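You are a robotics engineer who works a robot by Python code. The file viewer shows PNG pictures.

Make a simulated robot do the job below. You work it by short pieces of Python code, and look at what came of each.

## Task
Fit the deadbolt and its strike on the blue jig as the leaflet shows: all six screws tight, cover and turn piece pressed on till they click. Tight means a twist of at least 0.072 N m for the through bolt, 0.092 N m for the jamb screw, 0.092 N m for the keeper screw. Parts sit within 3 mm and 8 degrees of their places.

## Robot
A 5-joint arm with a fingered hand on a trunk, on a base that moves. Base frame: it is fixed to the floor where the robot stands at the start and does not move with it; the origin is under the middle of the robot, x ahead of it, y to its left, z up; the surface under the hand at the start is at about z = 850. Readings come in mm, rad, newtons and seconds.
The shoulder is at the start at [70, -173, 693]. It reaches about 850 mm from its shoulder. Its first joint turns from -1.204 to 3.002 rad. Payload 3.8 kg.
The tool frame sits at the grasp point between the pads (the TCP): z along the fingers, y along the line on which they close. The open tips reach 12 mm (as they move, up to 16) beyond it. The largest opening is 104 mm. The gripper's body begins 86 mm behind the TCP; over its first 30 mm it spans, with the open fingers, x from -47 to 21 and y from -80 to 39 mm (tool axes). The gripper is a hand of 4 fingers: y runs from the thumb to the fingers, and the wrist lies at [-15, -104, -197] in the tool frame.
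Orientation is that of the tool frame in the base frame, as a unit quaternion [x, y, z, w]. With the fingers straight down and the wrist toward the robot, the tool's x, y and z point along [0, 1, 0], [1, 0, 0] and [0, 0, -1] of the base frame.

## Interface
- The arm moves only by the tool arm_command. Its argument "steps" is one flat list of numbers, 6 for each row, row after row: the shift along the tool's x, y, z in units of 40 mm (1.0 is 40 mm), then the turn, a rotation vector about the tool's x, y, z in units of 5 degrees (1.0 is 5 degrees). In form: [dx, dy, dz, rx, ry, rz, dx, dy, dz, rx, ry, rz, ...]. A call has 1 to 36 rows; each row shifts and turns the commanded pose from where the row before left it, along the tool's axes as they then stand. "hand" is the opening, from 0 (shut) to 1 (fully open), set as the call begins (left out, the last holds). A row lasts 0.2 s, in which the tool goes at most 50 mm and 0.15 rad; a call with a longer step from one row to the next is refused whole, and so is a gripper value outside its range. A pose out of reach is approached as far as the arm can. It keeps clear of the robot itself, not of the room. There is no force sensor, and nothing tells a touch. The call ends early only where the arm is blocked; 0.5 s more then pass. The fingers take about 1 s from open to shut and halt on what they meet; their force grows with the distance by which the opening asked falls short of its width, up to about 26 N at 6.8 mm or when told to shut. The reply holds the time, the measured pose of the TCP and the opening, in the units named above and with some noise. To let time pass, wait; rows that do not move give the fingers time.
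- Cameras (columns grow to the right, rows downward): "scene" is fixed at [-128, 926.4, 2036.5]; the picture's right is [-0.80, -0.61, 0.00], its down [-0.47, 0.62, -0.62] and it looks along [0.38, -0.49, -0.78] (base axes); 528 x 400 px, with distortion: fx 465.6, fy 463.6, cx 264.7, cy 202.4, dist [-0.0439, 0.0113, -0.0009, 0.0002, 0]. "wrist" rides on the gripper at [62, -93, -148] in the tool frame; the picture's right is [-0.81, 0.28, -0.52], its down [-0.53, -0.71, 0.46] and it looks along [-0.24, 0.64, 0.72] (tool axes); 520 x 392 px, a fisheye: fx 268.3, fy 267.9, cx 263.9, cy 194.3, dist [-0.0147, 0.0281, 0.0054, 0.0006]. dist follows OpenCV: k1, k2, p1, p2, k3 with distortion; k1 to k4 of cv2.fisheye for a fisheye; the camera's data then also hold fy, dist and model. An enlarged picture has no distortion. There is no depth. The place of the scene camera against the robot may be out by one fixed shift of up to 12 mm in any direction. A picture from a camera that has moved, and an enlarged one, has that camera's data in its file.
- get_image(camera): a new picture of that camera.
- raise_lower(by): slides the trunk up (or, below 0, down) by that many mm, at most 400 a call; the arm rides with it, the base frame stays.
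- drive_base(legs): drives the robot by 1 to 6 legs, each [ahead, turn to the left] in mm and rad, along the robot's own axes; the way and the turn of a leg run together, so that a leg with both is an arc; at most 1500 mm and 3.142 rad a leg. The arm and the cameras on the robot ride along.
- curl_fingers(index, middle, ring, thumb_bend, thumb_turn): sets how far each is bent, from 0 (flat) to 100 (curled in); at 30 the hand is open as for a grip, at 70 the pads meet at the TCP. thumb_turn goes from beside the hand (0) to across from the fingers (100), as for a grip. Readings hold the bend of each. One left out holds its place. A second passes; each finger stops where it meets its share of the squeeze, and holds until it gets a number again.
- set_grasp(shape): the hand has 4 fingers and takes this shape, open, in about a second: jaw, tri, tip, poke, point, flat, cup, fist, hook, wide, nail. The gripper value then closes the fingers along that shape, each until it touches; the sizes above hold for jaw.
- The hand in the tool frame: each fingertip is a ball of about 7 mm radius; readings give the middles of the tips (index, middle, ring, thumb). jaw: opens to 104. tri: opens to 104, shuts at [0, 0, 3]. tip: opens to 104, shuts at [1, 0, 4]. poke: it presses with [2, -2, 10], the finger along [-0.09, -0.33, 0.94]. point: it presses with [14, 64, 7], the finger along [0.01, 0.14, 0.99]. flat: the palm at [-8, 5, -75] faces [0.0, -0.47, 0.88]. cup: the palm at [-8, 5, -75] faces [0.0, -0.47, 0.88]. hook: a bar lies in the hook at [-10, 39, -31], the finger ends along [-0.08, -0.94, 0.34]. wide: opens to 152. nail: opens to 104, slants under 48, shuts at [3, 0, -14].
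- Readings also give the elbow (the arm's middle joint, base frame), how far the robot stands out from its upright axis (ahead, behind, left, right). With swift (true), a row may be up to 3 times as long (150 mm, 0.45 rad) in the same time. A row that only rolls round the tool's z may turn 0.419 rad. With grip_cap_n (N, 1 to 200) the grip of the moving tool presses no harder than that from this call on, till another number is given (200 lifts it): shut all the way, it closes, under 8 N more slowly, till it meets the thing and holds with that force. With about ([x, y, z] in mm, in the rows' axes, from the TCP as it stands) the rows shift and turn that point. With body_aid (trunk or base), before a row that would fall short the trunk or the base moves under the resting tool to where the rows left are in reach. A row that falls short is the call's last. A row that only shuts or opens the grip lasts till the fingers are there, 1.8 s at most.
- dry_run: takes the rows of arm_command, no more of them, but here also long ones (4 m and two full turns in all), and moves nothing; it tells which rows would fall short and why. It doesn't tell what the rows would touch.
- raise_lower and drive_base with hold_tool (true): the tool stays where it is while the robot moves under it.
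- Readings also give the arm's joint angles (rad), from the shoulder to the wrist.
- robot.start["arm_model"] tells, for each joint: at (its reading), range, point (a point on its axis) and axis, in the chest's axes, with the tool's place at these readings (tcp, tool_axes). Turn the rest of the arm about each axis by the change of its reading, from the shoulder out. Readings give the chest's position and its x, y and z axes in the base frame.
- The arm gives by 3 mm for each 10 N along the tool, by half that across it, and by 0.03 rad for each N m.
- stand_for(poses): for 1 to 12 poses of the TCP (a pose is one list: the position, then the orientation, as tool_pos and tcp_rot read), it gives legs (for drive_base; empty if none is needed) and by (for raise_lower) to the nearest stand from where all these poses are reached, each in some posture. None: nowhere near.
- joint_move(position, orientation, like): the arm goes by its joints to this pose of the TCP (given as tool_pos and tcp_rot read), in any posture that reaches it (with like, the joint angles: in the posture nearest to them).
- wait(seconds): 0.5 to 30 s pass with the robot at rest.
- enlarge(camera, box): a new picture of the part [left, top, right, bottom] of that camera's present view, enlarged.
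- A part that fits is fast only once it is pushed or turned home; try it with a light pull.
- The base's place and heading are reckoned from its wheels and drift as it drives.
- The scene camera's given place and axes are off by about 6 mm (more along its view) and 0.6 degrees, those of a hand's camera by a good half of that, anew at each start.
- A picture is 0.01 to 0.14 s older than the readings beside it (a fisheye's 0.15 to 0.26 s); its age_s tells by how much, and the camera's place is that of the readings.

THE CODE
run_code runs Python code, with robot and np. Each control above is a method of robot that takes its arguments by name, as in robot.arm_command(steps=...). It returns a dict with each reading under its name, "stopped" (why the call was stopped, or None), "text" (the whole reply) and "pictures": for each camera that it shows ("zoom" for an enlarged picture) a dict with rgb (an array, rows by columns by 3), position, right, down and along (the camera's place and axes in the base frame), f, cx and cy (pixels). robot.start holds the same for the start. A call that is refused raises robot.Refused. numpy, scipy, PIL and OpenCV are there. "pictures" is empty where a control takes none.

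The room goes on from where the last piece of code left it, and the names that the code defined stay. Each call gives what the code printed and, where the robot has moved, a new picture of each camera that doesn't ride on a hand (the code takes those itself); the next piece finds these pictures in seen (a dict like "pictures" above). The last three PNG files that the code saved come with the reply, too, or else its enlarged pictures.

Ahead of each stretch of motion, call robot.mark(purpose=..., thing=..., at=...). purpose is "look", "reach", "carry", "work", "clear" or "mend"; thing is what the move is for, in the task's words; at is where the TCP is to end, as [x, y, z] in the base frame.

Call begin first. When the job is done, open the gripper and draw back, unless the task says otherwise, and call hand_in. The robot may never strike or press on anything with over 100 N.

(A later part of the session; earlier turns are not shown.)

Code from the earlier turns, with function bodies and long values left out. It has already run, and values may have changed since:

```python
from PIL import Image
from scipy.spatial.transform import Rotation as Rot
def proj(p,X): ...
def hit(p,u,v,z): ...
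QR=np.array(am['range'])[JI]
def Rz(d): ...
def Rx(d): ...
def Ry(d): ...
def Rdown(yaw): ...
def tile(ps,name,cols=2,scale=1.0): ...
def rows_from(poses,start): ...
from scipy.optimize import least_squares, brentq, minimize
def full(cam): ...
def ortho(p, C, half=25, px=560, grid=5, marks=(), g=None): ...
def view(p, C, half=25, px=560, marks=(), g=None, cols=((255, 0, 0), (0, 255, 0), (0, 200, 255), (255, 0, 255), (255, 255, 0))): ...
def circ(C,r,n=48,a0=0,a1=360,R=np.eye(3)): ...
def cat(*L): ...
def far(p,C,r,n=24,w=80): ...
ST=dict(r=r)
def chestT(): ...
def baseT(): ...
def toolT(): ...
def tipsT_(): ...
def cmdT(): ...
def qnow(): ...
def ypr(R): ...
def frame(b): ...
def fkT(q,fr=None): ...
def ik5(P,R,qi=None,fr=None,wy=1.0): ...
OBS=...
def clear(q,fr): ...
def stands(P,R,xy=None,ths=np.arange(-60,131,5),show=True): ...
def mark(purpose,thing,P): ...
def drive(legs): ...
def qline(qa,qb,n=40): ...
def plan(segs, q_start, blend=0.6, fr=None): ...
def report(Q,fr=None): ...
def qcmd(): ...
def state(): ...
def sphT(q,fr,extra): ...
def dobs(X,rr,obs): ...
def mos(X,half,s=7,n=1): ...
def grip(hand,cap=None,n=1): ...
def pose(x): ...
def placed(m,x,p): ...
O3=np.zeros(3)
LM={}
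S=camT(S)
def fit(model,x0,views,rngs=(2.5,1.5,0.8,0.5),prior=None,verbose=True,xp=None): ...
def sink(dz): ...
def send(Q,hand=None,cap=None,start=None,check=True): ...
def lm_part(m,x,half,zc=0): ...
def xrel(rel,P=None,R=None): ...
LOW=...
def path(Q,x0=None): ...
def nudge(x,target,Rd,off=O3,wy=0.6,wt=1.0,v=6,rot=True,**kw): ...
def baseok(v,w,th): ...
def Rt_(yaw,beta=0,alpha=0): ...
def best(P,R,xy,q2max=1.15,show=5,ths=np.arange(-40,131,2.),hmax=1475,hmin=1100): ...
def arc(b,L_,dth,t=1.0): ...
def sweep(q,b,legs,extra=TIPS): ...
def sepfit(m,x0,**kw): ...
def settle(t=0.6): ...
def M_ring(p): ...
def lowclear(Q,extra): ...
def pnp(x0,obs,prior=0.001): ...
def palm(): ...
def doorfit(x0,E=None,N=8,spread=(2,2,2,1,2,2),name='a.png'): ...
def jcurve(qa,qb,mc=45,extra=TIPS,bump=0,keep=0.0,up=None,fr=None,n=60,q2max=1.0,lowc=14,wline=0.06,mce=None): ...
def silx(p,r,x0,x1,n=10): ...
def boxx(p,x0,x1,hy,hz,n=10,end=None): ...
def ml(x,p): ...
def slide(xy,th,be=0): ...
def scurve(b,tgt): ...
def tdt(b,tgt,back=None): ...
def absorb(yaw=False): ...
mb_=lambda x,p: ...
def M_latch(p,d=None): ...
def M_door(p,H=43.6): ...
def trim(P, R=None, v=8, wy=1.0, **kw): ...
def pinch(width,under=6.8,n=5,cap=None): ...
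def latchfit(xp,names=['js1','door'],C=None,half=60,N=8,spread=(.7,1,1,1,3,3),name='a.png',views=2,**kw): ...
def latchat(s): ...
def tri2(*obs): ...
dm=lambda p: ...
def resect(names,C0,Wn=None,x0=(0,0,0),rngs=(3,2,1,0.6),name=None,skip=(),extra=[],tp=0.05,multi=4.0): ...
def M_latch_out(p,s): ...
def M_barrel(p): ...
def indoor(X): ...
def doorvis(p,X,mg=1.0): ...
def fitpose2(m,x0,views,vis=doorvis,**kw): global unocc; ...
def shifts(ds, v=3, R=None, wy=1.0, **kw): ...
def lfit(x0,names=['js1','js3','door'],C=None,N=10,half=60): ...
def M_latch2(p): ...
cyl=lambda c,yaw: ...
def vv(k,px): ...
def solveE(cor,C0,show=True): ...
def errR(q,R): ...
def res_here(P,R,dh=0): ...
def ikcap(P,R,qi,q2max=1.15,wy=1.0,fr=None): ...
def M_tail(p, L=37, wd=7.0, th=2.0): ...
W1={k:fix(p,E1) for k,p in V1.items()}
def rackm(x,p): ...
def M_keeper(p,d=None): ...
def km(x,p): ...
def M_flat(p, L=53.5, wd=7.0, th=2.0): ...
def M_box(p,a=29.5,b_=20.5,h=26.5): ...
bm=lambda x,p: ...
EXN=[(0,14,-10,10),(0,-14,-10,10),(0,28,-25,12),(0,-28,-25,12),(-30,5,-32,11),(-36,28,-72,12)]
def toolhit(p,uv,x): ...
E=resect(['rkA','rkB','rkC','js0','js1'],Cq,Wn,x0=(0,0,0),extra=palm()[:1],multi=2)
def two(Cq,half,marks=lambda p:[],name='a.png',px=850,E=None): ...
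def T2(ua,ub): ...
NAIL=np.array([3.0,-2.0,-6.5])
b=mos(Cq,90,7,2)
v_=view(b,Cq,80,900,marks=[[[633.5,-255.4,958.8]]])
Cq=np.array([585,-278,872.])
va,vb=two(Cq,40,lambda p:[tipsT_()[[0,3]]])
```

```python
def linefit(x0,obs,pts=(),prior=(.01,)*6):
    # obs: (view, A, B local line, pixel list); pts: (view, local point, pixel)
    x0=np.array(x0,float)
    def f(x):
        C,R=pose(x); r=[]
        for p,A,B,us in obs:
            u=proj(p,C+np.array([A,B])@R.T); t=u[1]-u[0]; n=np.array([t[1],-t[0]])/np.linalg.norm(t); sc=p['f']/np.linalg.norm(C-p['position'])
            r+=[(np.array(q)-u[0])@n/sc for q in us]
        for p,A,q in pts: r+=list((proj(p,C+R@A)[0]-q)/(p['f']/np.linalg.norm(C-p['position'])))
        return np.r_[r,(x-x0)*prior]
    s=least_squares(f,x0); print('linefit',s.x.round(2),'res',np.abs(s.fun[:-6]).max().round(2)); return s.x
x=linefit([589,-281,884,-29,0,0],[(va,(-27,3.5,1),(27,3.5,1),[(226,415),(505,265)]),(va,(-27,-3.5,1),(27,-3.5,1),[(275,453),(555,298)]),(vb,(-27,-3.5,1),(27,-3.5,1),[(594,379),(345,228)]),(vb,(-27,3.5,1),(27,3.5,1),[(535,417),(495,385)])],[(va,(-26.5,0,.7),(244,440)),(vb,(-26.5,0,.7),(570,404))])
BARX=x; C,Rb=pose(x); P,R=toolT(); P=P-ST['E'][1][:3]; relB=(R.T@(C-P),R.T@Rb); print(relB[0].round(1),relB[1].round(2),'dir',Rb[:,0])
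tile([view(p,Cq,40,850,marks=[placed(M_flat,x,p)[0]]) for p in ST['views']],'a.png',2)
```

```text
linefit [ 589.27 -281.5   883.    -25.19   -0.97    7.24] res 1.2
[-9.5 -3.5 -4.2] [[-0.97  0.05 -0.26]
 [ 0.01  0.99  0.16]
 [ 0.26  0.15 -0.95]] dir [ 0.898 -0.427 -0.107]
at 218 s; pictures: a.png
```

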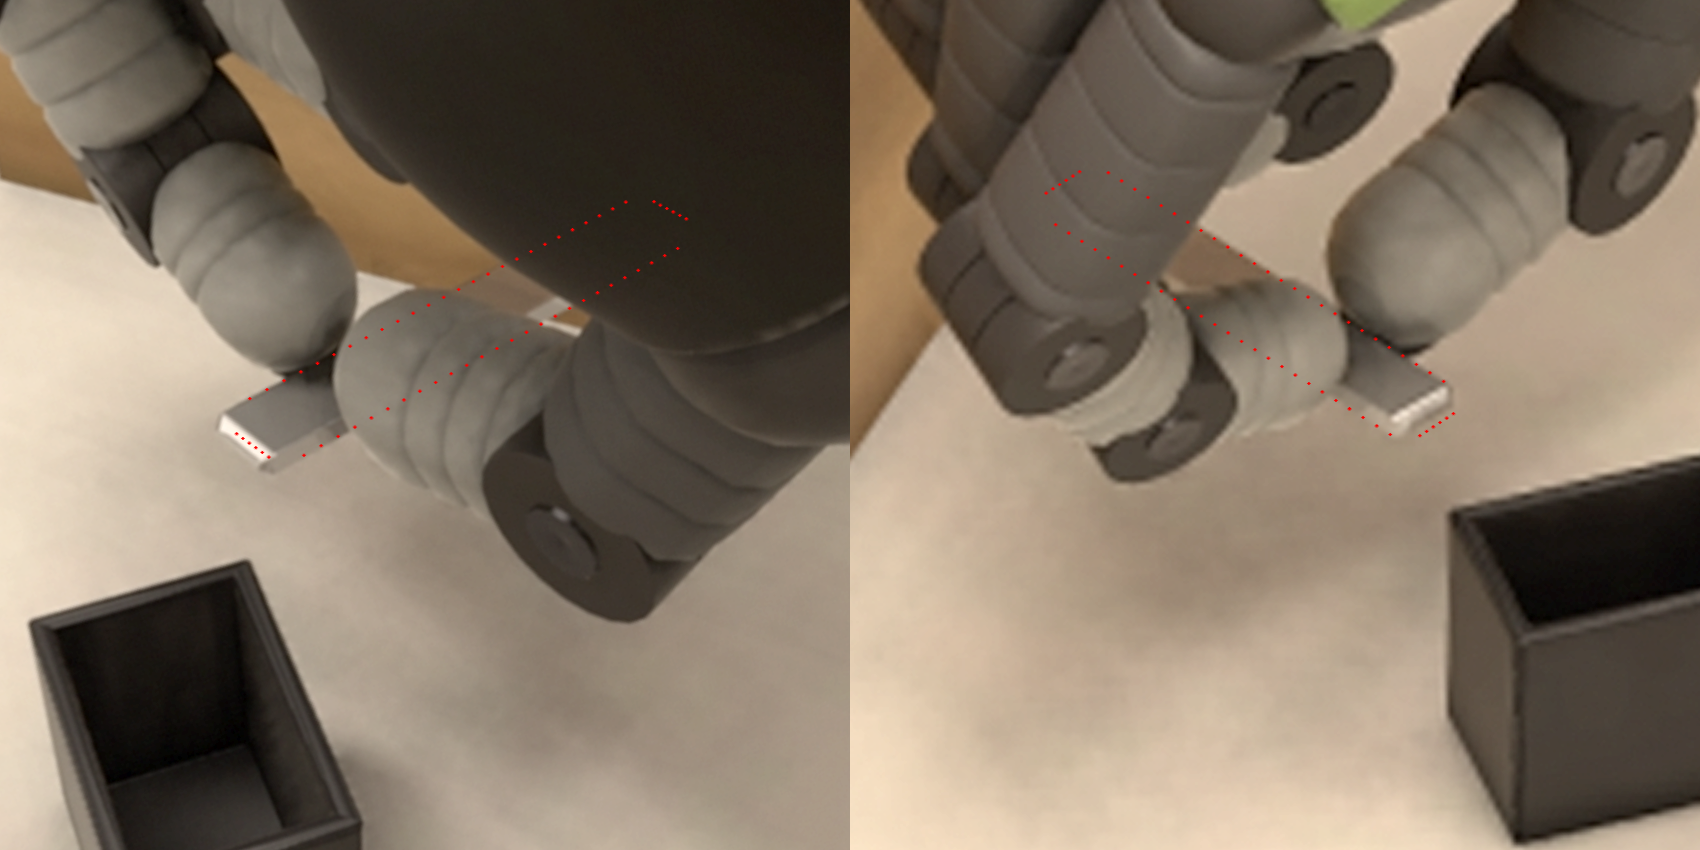

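```python
for beta in (-30,-38,-45):
    print('beta',beta,'slot'); stands(np.array([391,76,935.]),Rt_(0,beta,-8),ths=np.arange(10,131,10))
print('rail end'); stands(np.array([370,-85,888.]),Rt_(0,-38,-8),ths=np.arange(10,131,10))
print('rack end'); stands(np.array([486,-102,888.]),Rt_(0,-38,-8),ths=np.arange(10,131,10))
print('door +w face'); stands(np.array([391,151,940.]),Rt_(0,-38,-8),ths=np.arange(10,131,10))
```

```text
beta -30 slot
beta -38 slot
beta -45 slot
rail end
rack end
th  20.0 h  1198 q [ 0.06 -0.27  2.18 -1.29  0.51] sens [ 0.07 -0.16 -0.05] (50, 'table') los 67
th  40.0 h  1266 q [-0.22  0.32  2.19 -1.02  1.22] sens [ 0.09 -0.06  0.04] (66, 'table') los 67
th  50.0 h  1196 q [-0.39  0.88  2.43 -1.21  1.87] sens [0.1  0.07 0.11] (61, 'table2') los 67
door +w face
at 218 s; pictures: none, as the robot has not moved
```

```python
def allstands(P,R,vs=(-90,-60,-30,0,30),ws=np.arange(-420,400,60),ths=np.arange(-70,131,10),q2max=1.12,q2min=-0.3,minc=25):
    for v in vs:
        for w in ws:
            o=[(b,q) for b,q in stands(P,R,xy=(v,w),ths=ths,show=False) if q2min<q[1]<q2max and b[3]<1460 and np.all(q>QR[:,0]+0.06) and np.all(q<QR[:,1]-0.06) and baseok(*b[:3]) and clear(q,frame(b))[0]>minc]
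            if o: print(v,w,' '.join(f'{b[2]:.0f}/{b[3]:.0f}/{q[1]:.2f}' for b,q in o))
import time; t0=time.time()
allstands(np.array([391,76,935.]),Rt_(0,-38,-8),vs=(-60,-20,20),ws=np.arange(-360,300,60)); print(time.time()-t0)
```

```text
-60 -360 90/1215/0.99
-60 -60 30/1399/-0.08
-60 120 30/1404/0.59
-60 180 20/1291/1.11
-60 240 20/1375/0.97
-20 180 20/1339/0.86
-20 240 20/1412/0.82
20 -60 30/1459/-0.21
20 60 30/1406/0.21
20 180 20/1378/0.68
20 240 10/1323/1.04 20/1442/0.70
2.8478574752807617
at 218 s; pictures: none, as the robot has not moved
```

```python
RS=Rt_(0,-38,-8); PS=np.array([391,76,935.]); PV=np.array([391,160,948.])
PLATE=np.array([755.5,-157.7,858.5])
def fmt(o): return ' '.join(f'{b[2]:.0f}/{b[3]:.0f}/{q[1]:.2f}' for b,q in o)
def good(P,R,xy,ths,q2max=1.12,q2min=-0.3,minc=20,hmax=1465):
    return [(b,q) for b,q in stands(P,R,xy=xy,ths=ths,show=False) if q2min<q[1]<q2max and b[3]<hmax and np.all(q>QR[:,0]+0.06) and np.all(q<QR[:,1]-0.06) and baseok(*b[:3]) and clear(q,frame(b))[0]>minc]
for xy in [(-40,-150),(-40,-110),(-40,-70),(-40,-30),(-10,-110),(-10,-70),(-10,-30),(-10,10),(-70,-340),(-50,-300)]:
    ths=np.arange(0,100,2.)
    print(xy,'slot',fmt(good(PS,RS,xy,ths))); print('      pivot',fmt(good(PV,RS,xy,ths)))
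    print('      plate',fmt(good(PLATE,Rdown(25),xy,np.arange(-10,60,4.),hmax=1440)))
```

```text
(-40, -150) slot 
      pivot 
      plate 
(-40, -110) slot 
      pivot 
      plate 
(-40, -70) slot 26/1347/-0.28 28/1396/-0.20
      pivot 
      plate 
(-40, -30) slot 32/1307/0.03
      pivot 
      plate 
(-10, -110) slot 
      pivot 
      plate 
(-10, -70) slot 28/1379/-0.29
      pivot 
      plate 
(-10, -30) slot 30/1291/-0.14
      pivot 
      plate 
(-10, 10) slot 32/1324/0.15 32/1463/0.08
      pivot 28/1413/-0.28
      plate 
(-70, -340) slot 84/1178/0.87 86/1202/0.94 88/1222/1.01 90/1239/1.08
      pivot 90/1169/0.85 92/1206/0.90 94/1234/0.95 96/1258/0.99 98/1278/1.03
      plate 
(-50, -300) slot 86/1204/1.04
      pivot 88/1152/0.83 90/1190/0.90 92/1218/0.96 94/1241/1.01 96/1261/1.07 98/1278/1.11
      plate
at 218 s; pictures: none, as the robot has not moved
```

```python
RBF=np.array([[0,0,-1.],[1,0,0],[0,-1,0]]).T
relB[1][:]=Rot.from_matrix(relB[1]).as_matrix()
PINCH=relB[0]+relB[1]@[-12.5,0,0]; print('pinch in tool',PINCH)
RS=RBF@(relB[1]@Ry(40)).T; print(ypr(RS),RS.round(2))
PS=np.array([391.1,72.1,942.])-RS@PINCH; PV=np.array([391,178,953.])-RS@PINCH; PV2=np.array([391,149,953.])-RS@PINCH
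b0=baseT().copy()
for L_ in (100,120,140,170):
    xy=b0[:2]-L_*np.array([np.cos(np.radians(b0[2])),np.sin(np.radians(b0[2]))]); ths=np.arange(70,110,2.)
    print(L_,xy.round(),'slot',fmt(good(PS,RS,xy,ths))); print('    pivot',fmt(good(PV2,RS,xy,ths)))
```

```text
pinch in tool [ 2.596 -3.723 -7.504]
[-5.808  8.474 32.223] [[ 0.05  0.99  0.15]
 [ 0.82 -0.13  0.56]
 [ 0.57  0.09 -0.81]]
100 [ -64. -331.] slot 84/1185/0.84 86/1213/0.90 88/1236/0.95 90/1255/1.01 92/1272/1.06 94/1287/1.10
    pivot 90/1186/0.84 92/1224/0.88 94/1253/0.92 96/1277/0.95 98/1298/0.98 100/1316/1.01 102/1333/1.03 104/1348/1.05 106/1361/1.07 108/1373/1.08
120 [ -72. -350.] slot 84/1173/0.81 86/1206/0.87 88/1232/0.92 90/1253/0.97 92/1271/1.01 94/1288/1.06 96/1302/1.09
    pivot 90/1165/0.82 92/1212/0.86 94/1246/0.90 96/1272/0.93 98/1295/0.96 100/1315/0.98 102/1332/1.00 104/1348/1.02 106/1363/1.04 108/1376/1.05
140 [ -80. -368.] slot 84/1156/0.78 86/1196/0.84 88/1226/0.89 90/1249/0.93 92/1270/0.98 94/1287/1.01 96/1303/1.05 98/1317/1.08 100/1330/1.11
    pivot 92/1196/0.84 94/1235/0.88 96/1265/0.91 98/1290/0.93 100/1312/0.96 102/1331/0.98 104/1347/1.00 106/1363/1.01 108/1377/1.02
170 [ -92. -395.] slot 86/1173/0.80 88/1211/0.85 90/1240/0.89 92/1263/0.93 94/1284/0.96 96/1302/0.99 98/1317/1.02 100/1332/1.05 102/1345/1.07 104/1357/1.09 106/1367/1.11 108/1377/1.12
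    pivot 92/1154/0.82 94/1212/0.85 96/1249/0.88 98/1279/0.90 100/1303/0.93 102/1325/0.95 104/1344/0.96 106/1361/0.98 108/1376/0.99
at 218 s; pictures: none, as the robot has not moved
```

```python
L_=140; TH=97.; xy=b0[:2]-L_*np.array([np.cos(np.radians(b0[2])),np.sin(np.radians(b0[2]))])
bS=np.array([xy[0],xy[1],TH,1305.]); fr=frame(bS)
qi=good(PS,RS,xy,[TH])[0][1]; print(qi)
def errRf(q,R,fr): return np.degrees(Rot.from_matrix(fkT(q,fr)[1]@R.T).as_rotvec()).round(2)
for P in (PS,PV2,PV,PV+[0,8,0]):
    q=ik5(P,RS,qi,fr); print(q.round(2),errRf(q,RS,fr))
qV=ik5(PV+[0,8,0],RS,qi,fr)
EXB=EXN+[tuple(relB[0]+relB[1]@[27,0,0])+(4,),tuple(relB[0]+relB[1]@[-27,0,0])+(4,)]
qs=ik5(*ST['cmd'],qnow()); Pc,Rc0=ST['cmd']
q1=ik5(Pc+[-22,6,8],Rc0,qs); Qa=qline(qs,q1,8); print(errR(q1,Rc0))
Qc=jcurve(q1,qV,extra=EXB,bump=0,lowc=14,q2max=1.05,mc=35); Q=plan([(Qa,9),(Qc,28)],qs); report(Q); path(Q[::2]); print(lowclear(Q,EXB))
print([min(dobs(*sphT(q,chestT(),EXB),OBS)).round() for q in Q])
bb=sweep(qV,b0,[(-L_,0),(0,TH-b0[2])],EXB)
```

```text
[-0.446  1.066  2.029 -1.492  2.553]
[-0.45  1.08  2.04 -1.51  2.56] [ 0.23 -0.5  -0.09]
[-0.09  0.89  1.84 -1.49  2.21] [-0.46  1.92  0.78]
[ 0.03  0.83  1.75 -1.46  2.11] [-0.61  3.49  1.62]
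[ 0.06  0.81  1.72 -1.45  2.08] [-0.63  3.92  1.88]
[-1.7   3.33  1.33]
rows 27 clear (10, 'tab') end [ 668.7   -4.6 1106.7] [-35.8   19.89  25.31] [ 0.06  0.81  1.72 -1.45  2.08]
[[ 576.4 -272.8  881.2   63.4    9.1   -0.2    0.9]
 [ 562.5 -266.1  887.5   63.6    7.4   -1.2    1. ]
 [ 563.1 -232.9  904.    57.5    6.8   -3.1    1. ]
 [ 570.4 -195.6  927.7   47.9    7.2   -3.7    1. ]
 [ 582.7 -167.3  950.3   38.4    8.2   -2.7    1.1]
 [ 597.1 -144.5  971.8   29.1    9.5   -0.9    1. ]
 [ 611.7 -124.8  992.1   20.    10.7    1.5    1. ]
 [ 625.6 -107.1 1011.3   11.1   12.     4.4    1. ]
 [ 637.9  -90.1 1029.5    2.3   13.2    7.7    1. ]
 [ 648.4  -73.1 1046.6   -6.3   14.5   11.3    0.9]
 [ 656.9  -55.4 1063.2  -14.7   15.8   15.1    0.9]
 [ 663.2  -36.7 1079.6  -22.9   17.3   19.     0.9]
 [ 667.2  -17.1 1096.2  -30.9   18.8   22.9    0.8]
 [ 668.7   -4.6 1106.7  -35.8   19.9   25.3    0.8]]
3.2
[np.float64(10.0), np.float64(17.0), np.float64(22.0), np.float64(22.0), np.float64(30.0), np.float64(34.0), np.float64(33.0), np.float64(35.0), np.float64(39.0), np.float64(48.0), np.float64(58.0), np.float64(67.0), np.float64(72.0), np.float64(76.0), np.float64(81.0), np.float64(85.0), np.float64(91.0), np.float64(97.0), np.float64(103.0), np.float64(109.0), np.float64(116.0), np.float64(123.0), np.float64(131.0), np.float64(140.0), np.float64(147.0), np.float64(154.0), np.float64(157.0)]
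sweep (74, 'drv') low 150 end [ -79.7 -367.8   97.  1466.2]
at 218 s; pictures: none, as the robot has not moved
```

```python
mark('mend','tailpiece',PV+[0,8,0])
q1=ik5(Pc+[-20,6,12],Rc0,qs); Qa=qline(qs,q1,8); Qc=jcurve(q1,qV,extra=EXB,bump=0,lowc=14,q2max=1.05,mc=35); Q=plan([(Qa,9),(Qc,28)],qs)
send(Q); print(ST['r']['fingertips'])
assert ST['r']['fingertips'][0][1]-ST['r']['fingertips'][3][1]>16.5
drive([(-L_,0),(0,TH-baseT()[2])]); qcmd(); state(); print(ST['r']['fingertips'])
settle(0.5); P,R=toolT(); Cq=P+R@relB[0]; ST['E']=(Cq,np.zeros(6))
va,vb=two(Cq,45,lambda p:[placed(M_flat,xrel(relB),p)[0]])
```

```text
Traceback (most recent call last):
  File "code168", line 3, in <module>
    send(Q); print(ST['r']['fingertips'])
    ~~~~^^^
  File "code54", line 20, in send
    if not t.startswith('every'): raise RuntimeError(t)
                                  ^^^^^^^^^^^^^^^^^^^^^
RuntimeError: would fall short: row 5, 7, 10, 23 (row 5: the arm can't take that pose from this posture; short by 12.0 mm and 0.035 rad; another posture of the arm reaches the last pose; with body_aid the robot looks for a place from which the rows are in reach)
fingertips at the last pose, as now bent (base frame): [[670.0, 116.0, 1121.0], [647.0, 91.0, 1148.0], [638.0, 75.0, 1145.0], [653.0, 121.0, 1121.0]]
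at 218 s; pictures: scene
```

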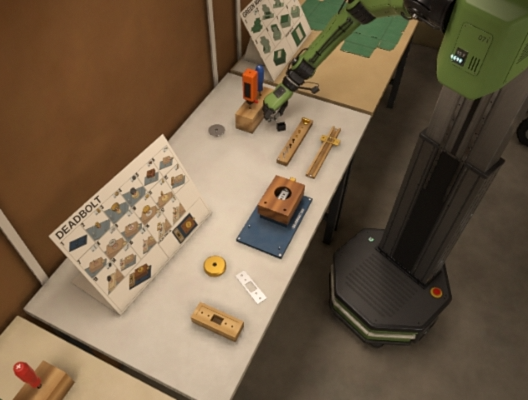

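```python
print(ST['cmd'][0],ypr(ST['cmd'][1]),cmdT()[0],ypr(cmdT()[1]),toolT()[0]); print(qs,qnow())
def dry(Q,start=None):
    rows=rows_from([fkT(q) for q in Q],start or ST['cmd']); return robot.dry_run(steps=rows[:216])['text'].split('\n')[0][:230]
print(Q[:12].round(2)); print(dry(Q))
```

```text
[ 583.013 -274.822  878.546] [62.684 10.644  0.43 ] [ 583.547 -274.651  877.571] [62.754 10.472  0.404] [ 583.872 -273.964  877.386]
[-0.723  0.926  1.184  0.189  0.861] [-0.714  0.916  1.173  0.194  0.853]
[[-0.75  0.94  1.22  0.17  0.88]
 [-0.78  0.97  1.27  0.14  0.91]
 [-0.81  0.99  1.32  0.1   0.94]
 [-0.81  1.01  1.39  0.01  0.99]
 [-0.8   1.03  1.47 -0.13  1.06]
 [-0.78  1.04  1.55 -0.27  1.13]
 [-0.75  1.05  1.61 -0.39  1.2 ]
 [-0.72  1.06  1.65 -0.5   1.26]
 [-0.69  1.06  1.69 -0.59  1.31]
 [-0.65  1.05  1.71 -0.68  1.36]
 [-0.61  1.05  1.73 -0.76  1.41]
 [-0.57  1.04  1.75 -0.83  1.45]]
would fall short: row 5, 7, 10, 23 (row 5: the arm can't take that pose from this posture; short by 12.0 mm and 0.035 rad; another posture of the arm reaches the last pose; with body_aid the robot looks for a place from which the
at 218 s; pictures: scene
```

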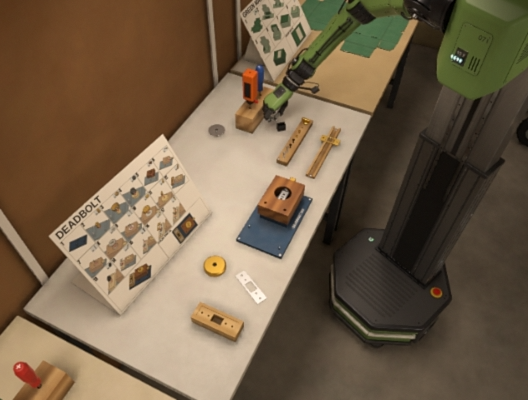

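```python
qs=qcmd(); Pc,Rc0=ST['cmd']
cands={}
for q2m in (1.05,0.95,0.85):
    q1=ikcap(Pc+[-20,6,12],Rc0,qs,max(q2m,0.95)); Qa=qline(qs,q1,8); Qc=jcurve(q1,qV,extra=EXB,bump=0,lowc=14,q2max=q2m,mc=35)
    for v in (28,21):
        Q=plan([(Qa,9),(Qc,v)],qs); cands[q2m,v]=Q; print(q2m,v,len(Q),lowclear(Q,EXB),dry(Q))
```

```text
1.05 28 27 3.7 every row is in reach
1.05 21 34 3.8 every row is in reach
0.95 28 30 2.4 every row is in reach
0.95 21 37 2.4 every row is in reach
0.85 28 31 2.4 every row is in reach
0.85 21 38 2.4 every row is in reach
at 218 s; pictures: scene
```

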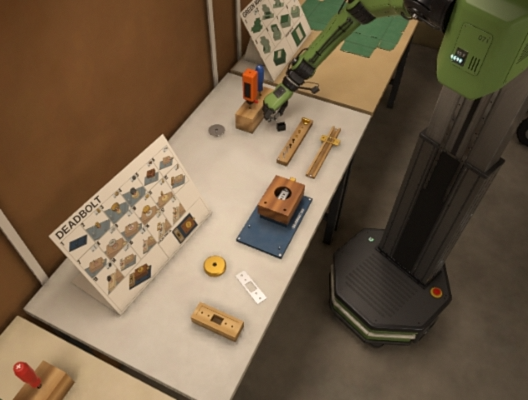

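```python
Q=cands[1.05,21]; send(Q); print(ST['r']['fingertips'])
assert ST['r']['fingertips'][0][1]-ST['r']['fingertips'][3][1]>16.5
drive([(-L_,0),(0,TH-baseT()[2])]); qcmd(); state(); print(ST['r']['fingertips'])
settle(0.5); P,R=toolT(); Cq=P+R@relB[0]; ST['E']=(Cq,np.zeros(6))
va,vb=two(Cq,45,lambda p:[placed(M_flat,xrel(relB),p)[0]])
```

```text
t 225.4 tool [ 669.33   -5.27 1107.19] ypr [-35.76  19.76  25.44] gap 0.0 base [ -24.3  -240.07   66.3  1470.49]
[[3.8, 3.1, -14.0], [-8.3, -3.6, -56.7], [-25.6, -4.0, -64.2], [3.0, -8.0, -15.5]]
Traceback (most recent call last):
  File "code171", line 2, in <module>
    assert ST['r']['fingertips'][0][1]-ST['r']['fingertips'][3][1]>16.5
           ^^^^^^^^^^^^^^^^^^^^^^^^^^^^^^^^^^^^^^^^^^^^^^^^^^^^^^^^^^^^
AssertionError
at 225 s; pictures: scene
```

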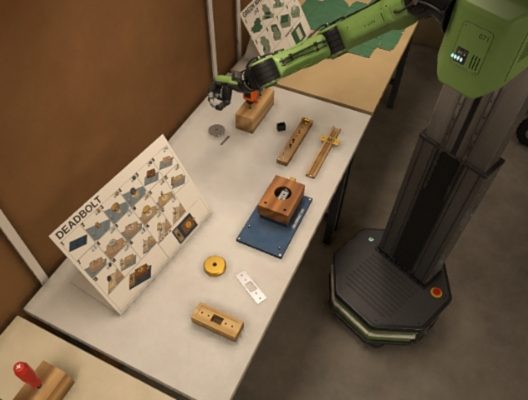

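```python
Cq=hit(S,225,141,851); print(Cq)
b=mos(Cq,80,8,3); Image.fromarray(ortho(b,Cq,70,900,10)).save('a.png')
Wn=full('wrist'); Image.fromarray(Wn['rgb']).resize((1040,784),Image.LANCZOS).save('b.png')
```

```text
[ 702.481 -124.812  851.   ]
at 225 s; pictures: a.png, b.png
```

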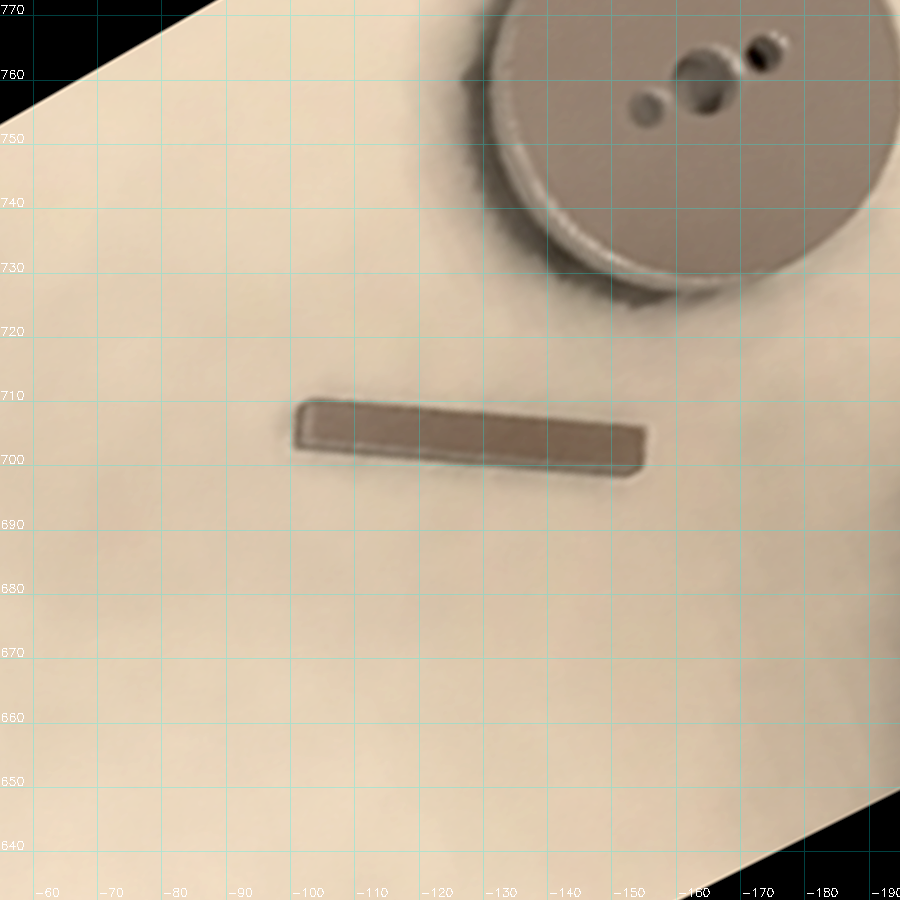

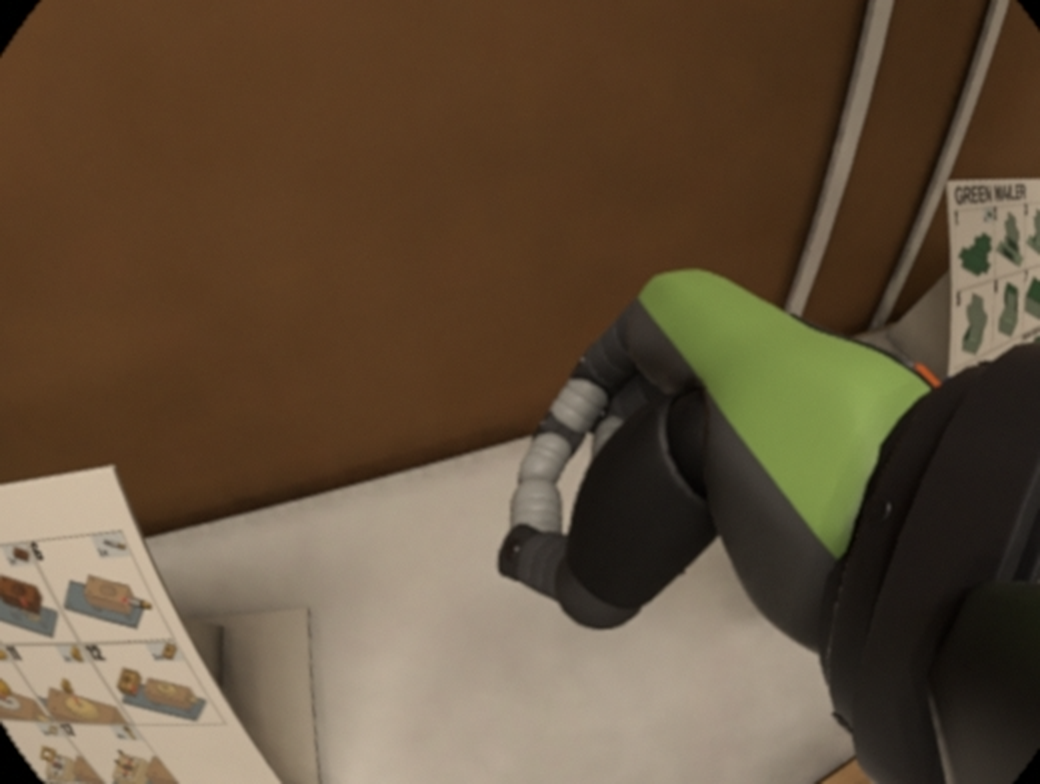

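```python
xf=fit(lambda x,p:placed(lambda q:M_flat(q,54,7.3,2.0),[x[0],x[1],851,x[2],0,0],p),[704.3,-128,85],[b],rngs=(1.5,1,.6,.4))
FLAT=np.array([xf[0],xf[1],851,xf[2],0,0]); uB=Rz(FLAT[3])@[1,0,0]; nB=Rz(FLAT[3])@[0,1,0]
PN=FLAT[:3]+17*uB; RN=Rt_(FLAT[3]-90,0,-4); Pn=np.array([PN[0],PN[1],847.])-RN@NAIL; print(Pn)
print('A'); allstands(Pn,RN,vs=(-20,10,40),ws=np.arange(-240,200,60),ths=np.arange(-30,100,4.),minc=12)
for beta in (0,26):
    print('B -w edge',beta); allstands(np.array([428,-3,934.]),Rdown(90)@Rx(-55)@Ry(-beta),vs=(-120,-60,0),ws=np.arange(-600,0,80),ths=np.arange(-30,150,5.),minc=12)
    print('B near edge',beta); allstands(np.array([326,112,934.]),Rdown(0)@Rx(-55)@Ry(-beta),vs=(-280,-200,-120,-40),ws=np.arange(-320,400,120),ths=np.arange(-60,150,5.),minc=12)
```

```text
fit [ 704.29 -127.86   84.96] med 0.052
[ 707.956 -114.127  840.655]
A
-20 -240 50/1229/0.57 54/1299/0.60 58/1348/0.63 62/1385/0.65 66/1416/0.67 70/1441/0.69
-20 -180 42/1224/0.50 46/1296/0.54 50/1345/0.58 54/1383/0.61 58/1413/0.64 62/1438/0.66 66/1458/0.68
-20 -120 34/1233/0.43 38/1306/0.47 42/1355/0.51 46/1392/0.55 50/1421/0.58 54/1445/0.61
-20 -60 26/1262/0.35 30/1333/0.39 34/1381/0.44 38/1417/0.47 42/1444/0.51 90/1391/0.97 94/1423/0.84 98/1433/0.77
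-20 0 14/1193/0.22 18/1321/0.26 22/1387/0.31 26/1430/0.35 78/1376/1.09 82/1409/0.94 86/1432/0.83
-20 60 6/1334/0.13 74/1391/1.01 78/1413/0.90 82/1420/0.84
-20 120 -22/913/-0.29 66/1360/1.11 70/1380/1.01 74/1393/0.93 78/1394/0.88
-20 180 66/1354/1.05 70/1360/0.98
10 -240 50/1218/0.57 54/1287/0.61 58/1336/0.64 62/1374/0.67 66/1405/0.69 70/1431/0.70 74/1453/0.71
10 -180 42/1213/0.51 46/1284/0.55 50/1333/0.59 54/1370/0.63 58/1400/0.66 62/1424/0.68 66/1445/0.70
10 -120 34/1225/0.44 38/1295/0.48 42/1342/0.53 46/1378/0.57 50/1406/0.60 54/1428/0.64 58/1446/0.67 98/1406/0.91 98/1444/0.81
10 -60 26/1257/0.36 30/1324/0.40 34/1369/0.45 38/1403/0.49 42/1429/0.53 46/1449/0.57 82/1387/1.08 82/1447/0.87
10 0 14/1205/0.22 18/1320/0.27 22/1382/0.31 26/1424/0.36 30/1455/0.40
10 60 6/1355/0.13 66/1387/1.08 70/1446/0.87
10 120 -10/1332/-0.06 62/1385/1.07 66/1418/0.94 70/1438/0.86
10 180 -26/1020/-0.28 -26/1179/-0.26 58/1365/1.11 62/1388/1.01 66/1402/0.93 70/1403/0.88
40 -180 42/1196/0.51 46/1268/0.56 50/1317/0.61 54/1353/0.64 58/1383/0.68 62/1406/0.71 66/1426/0.73 70/1442/0.75 74/1455/0.76
40 -120 34/1211/0.44 38/1280/0.50 42/1326/0.55 46/1360/0.59 50/1387/0.63 54/1408/0.67 58/1425/0.70 62/1437/0.73 66/1447/0.76 70/1453/0.79 74/1456/0.81 78/1456/0.83 82/1452/0.85 86/1441/0.89 90/1412/0.97
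40 -60 26/1246/0.36 30/1310/0.42 34/1353/0.47 38/1385/0.52 42/1408/0.56 46/1426/0.60 50/1439/0.65 54/1448/0.69 58/1454/0.73 62/1455/0.77 66/1452/0.81 70/1444/0.86 74/1425/0.94
40 0 14/1208/0.22 18/1312/0.28 22/1370/0.33 26/1409/0.37 30/1436/0.42 34/1456/0.46 62/1459/0.81 66/1423/0.94
40 60 6/1364/0.13 10/1445/0.17
40 120 -10/1298/-0.06 58/1414/0.98
40 180 -26/1247/-0.24 -22/1115/-0.20 54/1386/1.06 58/1419/0.94 62/1440/0.86 66/1443/0.82
B -w edge 0
-120 -600 95/1292/0.87 100/1338/0.83
-120 -520 85/1264/0.90 90/1350/0.78 95/1388/0.75
-120 -440 75/1198/1.01 80/1313/0.83 85/1382/0.74 90/1418/0.71
-120 -360 70/1255/0.94 75/1338/0.81 80/1398/0.73 85/1434/0.69
-120 -280 60/1198/1.08 65/1285/0.93 70/1351/0.82 75/1403/0.74 80/1439/0.69
-120 -200 55/1234/1.06 60/1301/0.94 65/1356/0.85 70/1401/0.77 75/1434/0.71 80/1450/0.68
-120 -120 50/1252/1.08 55/1308/0.97 60/1354/0.89 65/1392/0.81 70/1422/0.75 75/1437/0.71
-120 -40 45/1256/1.12 50/1304/1.02 55/1344/0.94 60/1377/0.87 65/1402/0.81 70/1416/0.76
-60 -600 90/1241/0.86 95/1363/0.70 100/1399/0.69
-60 -520 85/1317/0.73 90/1404/0.64 95/1439/0.62
-60 -440 75/1234/0.88 80/1349/0.70 85/1424/0.61
-60 -360 65/1161/1.05 70/1281/0.83 75/1366/0.70 80/1431/0.62
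-60 -280 60/1227/0.97 65/1308/0.83 70/1375/0.72 75/1431/0.64
-60 -200 50/1187/1.10 55/1263/0.96 60/1325/0.85 65/1379/0.76 70/1426/0.68
-60 -120 45/1225/1.10 50/1284/0.99 55/1334/0.89 60/1378/0.80 65/1417/0.73 70/1451/0.66
-60 -40 45/1293/1.03 50/1335/0.94 55/1372/0.86 60/1404/0.78 65/1432/0.72 70/1452/0.66
0 -200 50/1202/1.01 55/1271/0.88 60/1330/0.77 65/1384/0.68 70/1434/0.59
0 -120 45/1245/1.02 50/1297/0.91 55/1343/0.82 60/1386/0.73 65/1426/0.65
0 -40 40/1270/1.06 45/1311/0.96 50/1349/0.88 55/1383/0.79 60/1416/0.71 65/1446/0.64
B near edge 0
-280 -320 125/1314/1.11 130/1336/1.02 135/1355/0.94 140/1372/0.86 145/1387/0.78
-280 160 0/1366/-0.25
-280 280 -10/931/-0.28 0/1217/0.05 0/1382/0.03 5/1026/0.28 10/1004/0.53 15/989/0.84
-200 -320 135/1352/0.94 140/1376/0.86 145/1397/0.78
-200 160 5/1302/-0.29
-120 160 5/1436/-0.22
-40 160 10/1391/-0.27
B -w edge 26
-120 -600 80/1378/0.39
-120 -520 75/1406/0.37
-120 -440 70/1394/0.40
-120 -360 65/1374/0.46
-120 -280 55/1220/0.72 60/1366/0.53 65/1459/0.45
-120 -200 50/1269/0.73 55/1367/0.59 60/1444/0.51
-120 -120 40/1201/0.93 45/1294/0.77 50/1368/0.67 55/1431/0.58
-120 -40 35/1234/0.96 40/1305/0.84 45/1365/0.74 50/1417/0.66 55/1458/0.60
-60 -600 75/1400/0.22
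-60 -440 70/1452/0.26
-60 -360 65/1402/0.34
-60 -280 55/1230/0.59 60/1380/0.42
-60 -200 50/1282/0.62 55/1379/0.50
-60 -120 35/1121/1.03 40/1232/0.81 45/1313/0.68 50/1383/0.58 55/1448/0.49
-60 -40 30/1197/0.98 35/1270/0.85 40/1330/0.75 45/1385/0.66 50/1436/0.58
0 -200 50/1263/0.54 55/1364/0.42 60/1459/0.33
0 -120 35/1142/0.89 40/1235/0.72 45/1309/0.60 50/1378/0.50 55/1446/0.42
0 -40 25/1150/1.03 30/1224/0.88 35/1283/0.77 40/1337/0.67 45/1389/0.59 50/1440/0.51
B near edge 26
-280 -320 125/1291/1.07 130/1324/0.99 135/1347/0.92 140/1358/0.88
-280 -200 125/1365/0.89 130/1391/0.81 135/1413/0.74 140/1427/0.68
-280 -80 125/1386/0.75 130/1408/0.67 135/1429/0.59 140/1448/0.52 145/1459/0.46
-280 40 140/1407/0.40 145/1432/0.32
-200 -320 140/1390/0.82 145/1406/0.77
-200 -200 140/1446/0.63
-200 -80 140/1451/0.49
-200 40 145/1412/0.29
-120 -320 145/1422/0.73
at 225 s; pictures: none, as the robot has not moved
```

```python
b0=baseT().copy(); print(b0)
for th in (58,62,66.3,70,74):
    o=stands(Pn,RN,ths=[th],show=False)
    if not o: continue
    bA,qA=o[0]; print('th',th,'h',bA[3].round(),qA.round(2),clear(qA,frame(bA)))
    for dh in (0,30,60):
        if bA[3]+dh>1485: continue
        fr=frame(np.r_[bA[:3],bA[3]+dh])
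        for P in ([428,36,925],[355,36,925]):
            q=ik5(P,Rt_(0,0,-4),qA,fr); print('   dh',dh,P,q.round(2),errRf(q,Rt_(0,0,-4),fr))
```

```text
[ -24.301 -240.073   66.3   1470.486]
th 58 h 1349.0 [ 0.24  0.63  1.13 -1.02  1.06] (37, 'table')
   dh 0 [428, 36, 925] [ 0.09  0.23  1.99 -1.66  0.97] [10.47 16.78  8.32]
   dh 0 [355, 36, 925] [-0.01  0.1   2.13 -1.7   0.94] [13.65 22.44 10.95]
   dh 30 [428, 36, 925] [ 0.06  0.22  1.92 -1.56  0.97] [10.56 17.42  8.46]
   dh 30 [355, 36, 925] [-0.04  0.1   2.05 -1.59  0.94] [13.65 22.77 11.02]
   dh 60 [428, 36, 925] [ 0.04  0.21  1.83 -1.46  0.97] [10.68 18.02  8.61]
   dh 60 [355, 36, 925] [-0.07  0.09  1.97 -1.49  0.94] [13.68 23.07 11.1 ]
th 62 h 1387.0 [ 0.19  0.65  0.99 -0.89  1.14] (37, 'table')
   dh 0 [428, 36, 925] [ 0.02  0.29  1.92 -1.58  1.07] [ 8.49 16.53  6.82]
   dh 0 [355, 36, 925] [-0.07  0.17  2.05 -1.62  1.04] [11.19 22.4   9.11]
   dh 30 [428, 36, 925] [ 0.    0.28  1.84 -1.48  1.07] [ 8.65 17.33  7.  ]
   dh 30 [355, 36, 925] [-0.09  0.16  1.97 -1.52  1.04] [11.24 22.92  9.2 ]
   dh 60 [428, 36, 925] [-0.    0.26  1.74 -1.38  1.07] [ 8.83 18.09  7.2 ]
   dh 60 [355, 36, 925] [-0.1   0.15  1.87 -1.41  1.04] [11.33 23.39  9.33]
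th 66.3 h 1419.0 [ 0.16  0.67  0.84 -0.76  1.22] (37, 'table')
   dh 0 [428, 36, 925] [-0.04  0.35  1.86 -1.51  1.18] [ 6.56 16.03  5.33]
   dh 0 [355, 36, 925] [-0.12  0.23  1.98 -1.56  1.15] [ 8.77 22.13  7.25]
   dh 30 [428, 36, 925] [-0.05  0.33  1.76 -1.41  1.17] [ 6.76 17.01  5.55]
   dh 30 [355, 36, 925] [-0.13  0.22  1.89 -1.46  1.15] [ 8.86 22.82  7.38]
   dh 60 [428, 36, 925] [-0.04  0.31  1.66 -1.31  1.17] [ 7.   17.92  5.78]
   dh 60 [355, 36, 925] [-0.13  0.21  1.78 -1.35  1.15] [ 9.   23.45  7.53]
th 70 h 1441.0 [ 0.15  0.69  0.7  -0.64  1.27] (37, 'table')
   dh 0 [428, 36, 925] [-0.09  0.4   1.81 -1.47  1.27] [ 5.05 15.38  4.16]
   dh 0 [355, 36, 925] [-0.16  0.28  1.93 -1.52  1.25] [ 6.85 21.64  5.77]
   dh 30 [428, 36, 925] [-0.09  0.37  1.71 -1.37  1.26] [ 5.28 16.52  4.39]
   dh 30 [355, 36, 925] [-0.16  0.26  1.83 -1.42  1.24] [ 6.97 22.47  5.91]
th 74 h 1460.0 [ 0.16  0.7   0.52 -0.52  1.32] (37, 'table')
   dh 0 [428, 36, 925] [-0.14  0.44  1.77 -1.44  1.37] [ 3.57 14.4   2.99]
   dh 0 [355, 36, 925] [-0.19  0.33  1.89 -1.5   1.35] [ 4.95 20.79  4.28]
at 225 s; pictures: none, as the robot has not moved
```

```python
PD=dict(r=31.3,rc=5.0,rh=3.0,th=3.0)
def M_plate(p,d=None):
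    d=d or PD; return cat(far(p,O3,d['r'],36,110) if False else circ(O3,d['r'],64),circ(O3,d['rc'],20),circ([10,0,0],d['rh'],14),circ([-10,0,0],d['rh'],14))
pm=lambda x,p:placed(lambda q:M_plate(q,dict(r=x[4],rc=x[5],rh=x[6])),[x[0],x[1],x[2],x[3],0,0],p)
b=mos(PLATE,45,8,3)
xq=fit(pm,[755.58,-157.73,858.5,114.9,31.3,5,3],[W1['plate'],b],rngs=(1.2,.8,.5,.35))
tile([view(p,PLATE,38,600,marks=[pm(xq,p)[0]]) for p in (W1['plate'],b)],'b.png',2)
PD.update(r=xq[4],rc=xq[5],rh=xq[6]); PLX=np.r_[xq[:4],0,0]; LM['plate']=lm_part(M_plate,PLX,36)
LM['bar']=lm_part(lambda p:M_flat(p,54,7.1,2),FLAT,32)
LOW['plate']=([724,-190,850.],[787,-126,859])
o=stands(Pn,RN,ths=[baseT()[2]]); bA,qA=o[0]; dh=baseT()[3]-bA[3]; print(dh)
qs=qcmd(); Qc=jcurve(qs,qA,extra=EXN,bump=0,lowc=20,q2max=1.0,mc=35); Q=plan([(Qc,40)],qs); report(Q); print(dry(Q))
mark('mend','tailpiece',Pn); send(Q,hand=17/104); sink(dh-9); settle(0.6)
Cq=np.array([PN[0],PN[1],853.]); Wn=full('wrist')
E=resect(['plate','bar'],Cq,Wn,x0=(0,0,0),extra=palm()[:1],multi=3); ST['E']=E
P,R=toolT(); P=P-E[1][:3]; print('nail mid',P+R@NAIL,'want',PN)
va,vb=two(Cq,40,lambda p:[placed(M_flat,FLAT,p)[0],tipsT_()[[0,3]]-E[1][:3],placed(M_plate,PLX,p)[0]])
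```

```text
fit [ 755.32 -157.64  858.28  115.01   30.91    4.85    2.64] med 0.075
th  66.3 h  1419 q [ 0.16  0.67  0.84 -0.76  1.22] sens [ 0.02 -0.08  0.1 ] (37, 'table') los 32
51.560022944222965
rows 9 clear (67, 'stand') end [ 707.8 -114.   892. ] [-5.03  3.97 -0.33] [ 0.16  0.67  0.84 -0.76  1.22]
every row is in reach
t 227.6 tool [ 707.1  -112.19  891.59] ypr [-4.84  3.99 -0.15] gap 15.7 base [ -24.26 -239.88   66.29 1470.49]
t 228.7 tool [ 708.37 -112.96  848.79] ypr [-5.    3.85  0.02] gap 15.7 base [ -24.3  -238.54   66.3  1429.89]
Traceback (most recent call last):
  File "code175", line 15, in <module>
    E=resect(['plate','bar'],Cq,Wn,x0=(0,0,0),extra=palm()[:1],multi=3); ST['E']=E
  File "code116", line 16, in resect
    x=fit(mod,np.r_[x0+s,0,0,0],vs,rngs,prior=(tp,tp,.25,2.5,2.5,1.0),verbose=False,xp=np.r_[x0,0,0,0]); out.append((np.mean(sc(x)),x))
  File "code47", line 4, in fit
    obs=[edges(p,*model(x,p),rng) for p in views]; wt=np.concatenate([o[2] for o in obs]); c=max(rng/4,0.15)
                                                      ~~~~~~~~~~~~~~^^^^^^^^^^^^^^^^^^^^^
ValueError: need at least one array to concatenate
at 229 s; pictures: scene, b.png
```

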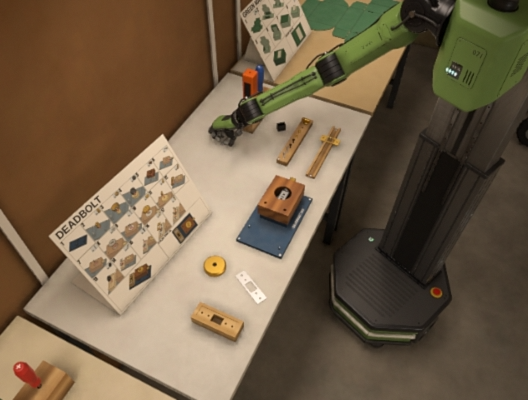

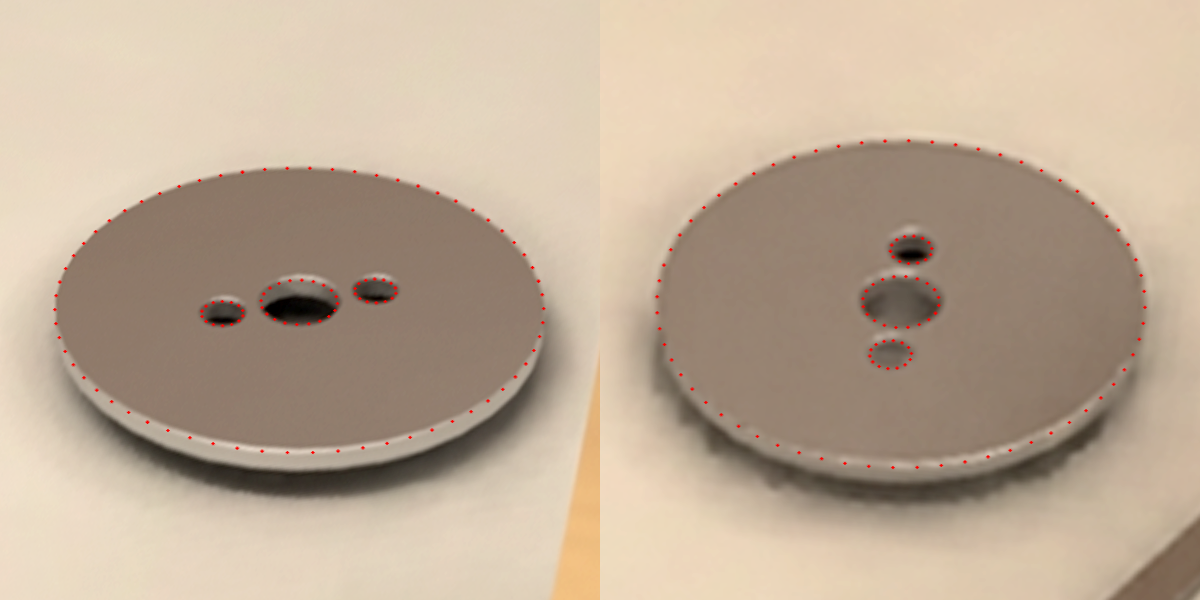

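```python
ST['E']=(Cq,np.zeros(6)); P,R=toolT(); print('nail mid',P+R@NAIL,'want',PN)
va,vb=two(Cq,40,lambda p:[placed(M_flat,FLAT,p)[0],tipsT_()[[0,3]],placed(M_plate,PLX,p)[0]])
Image.fromarray(Wn['rgb']).resize((1040,784),Image.LANCZOS).save('b.png')
```

```text
nail mid [ 706.209 -109.797  854.957] want [ 705.781 -110.923  851.   ]
at 229 s; pictures: a.png, b.png
```

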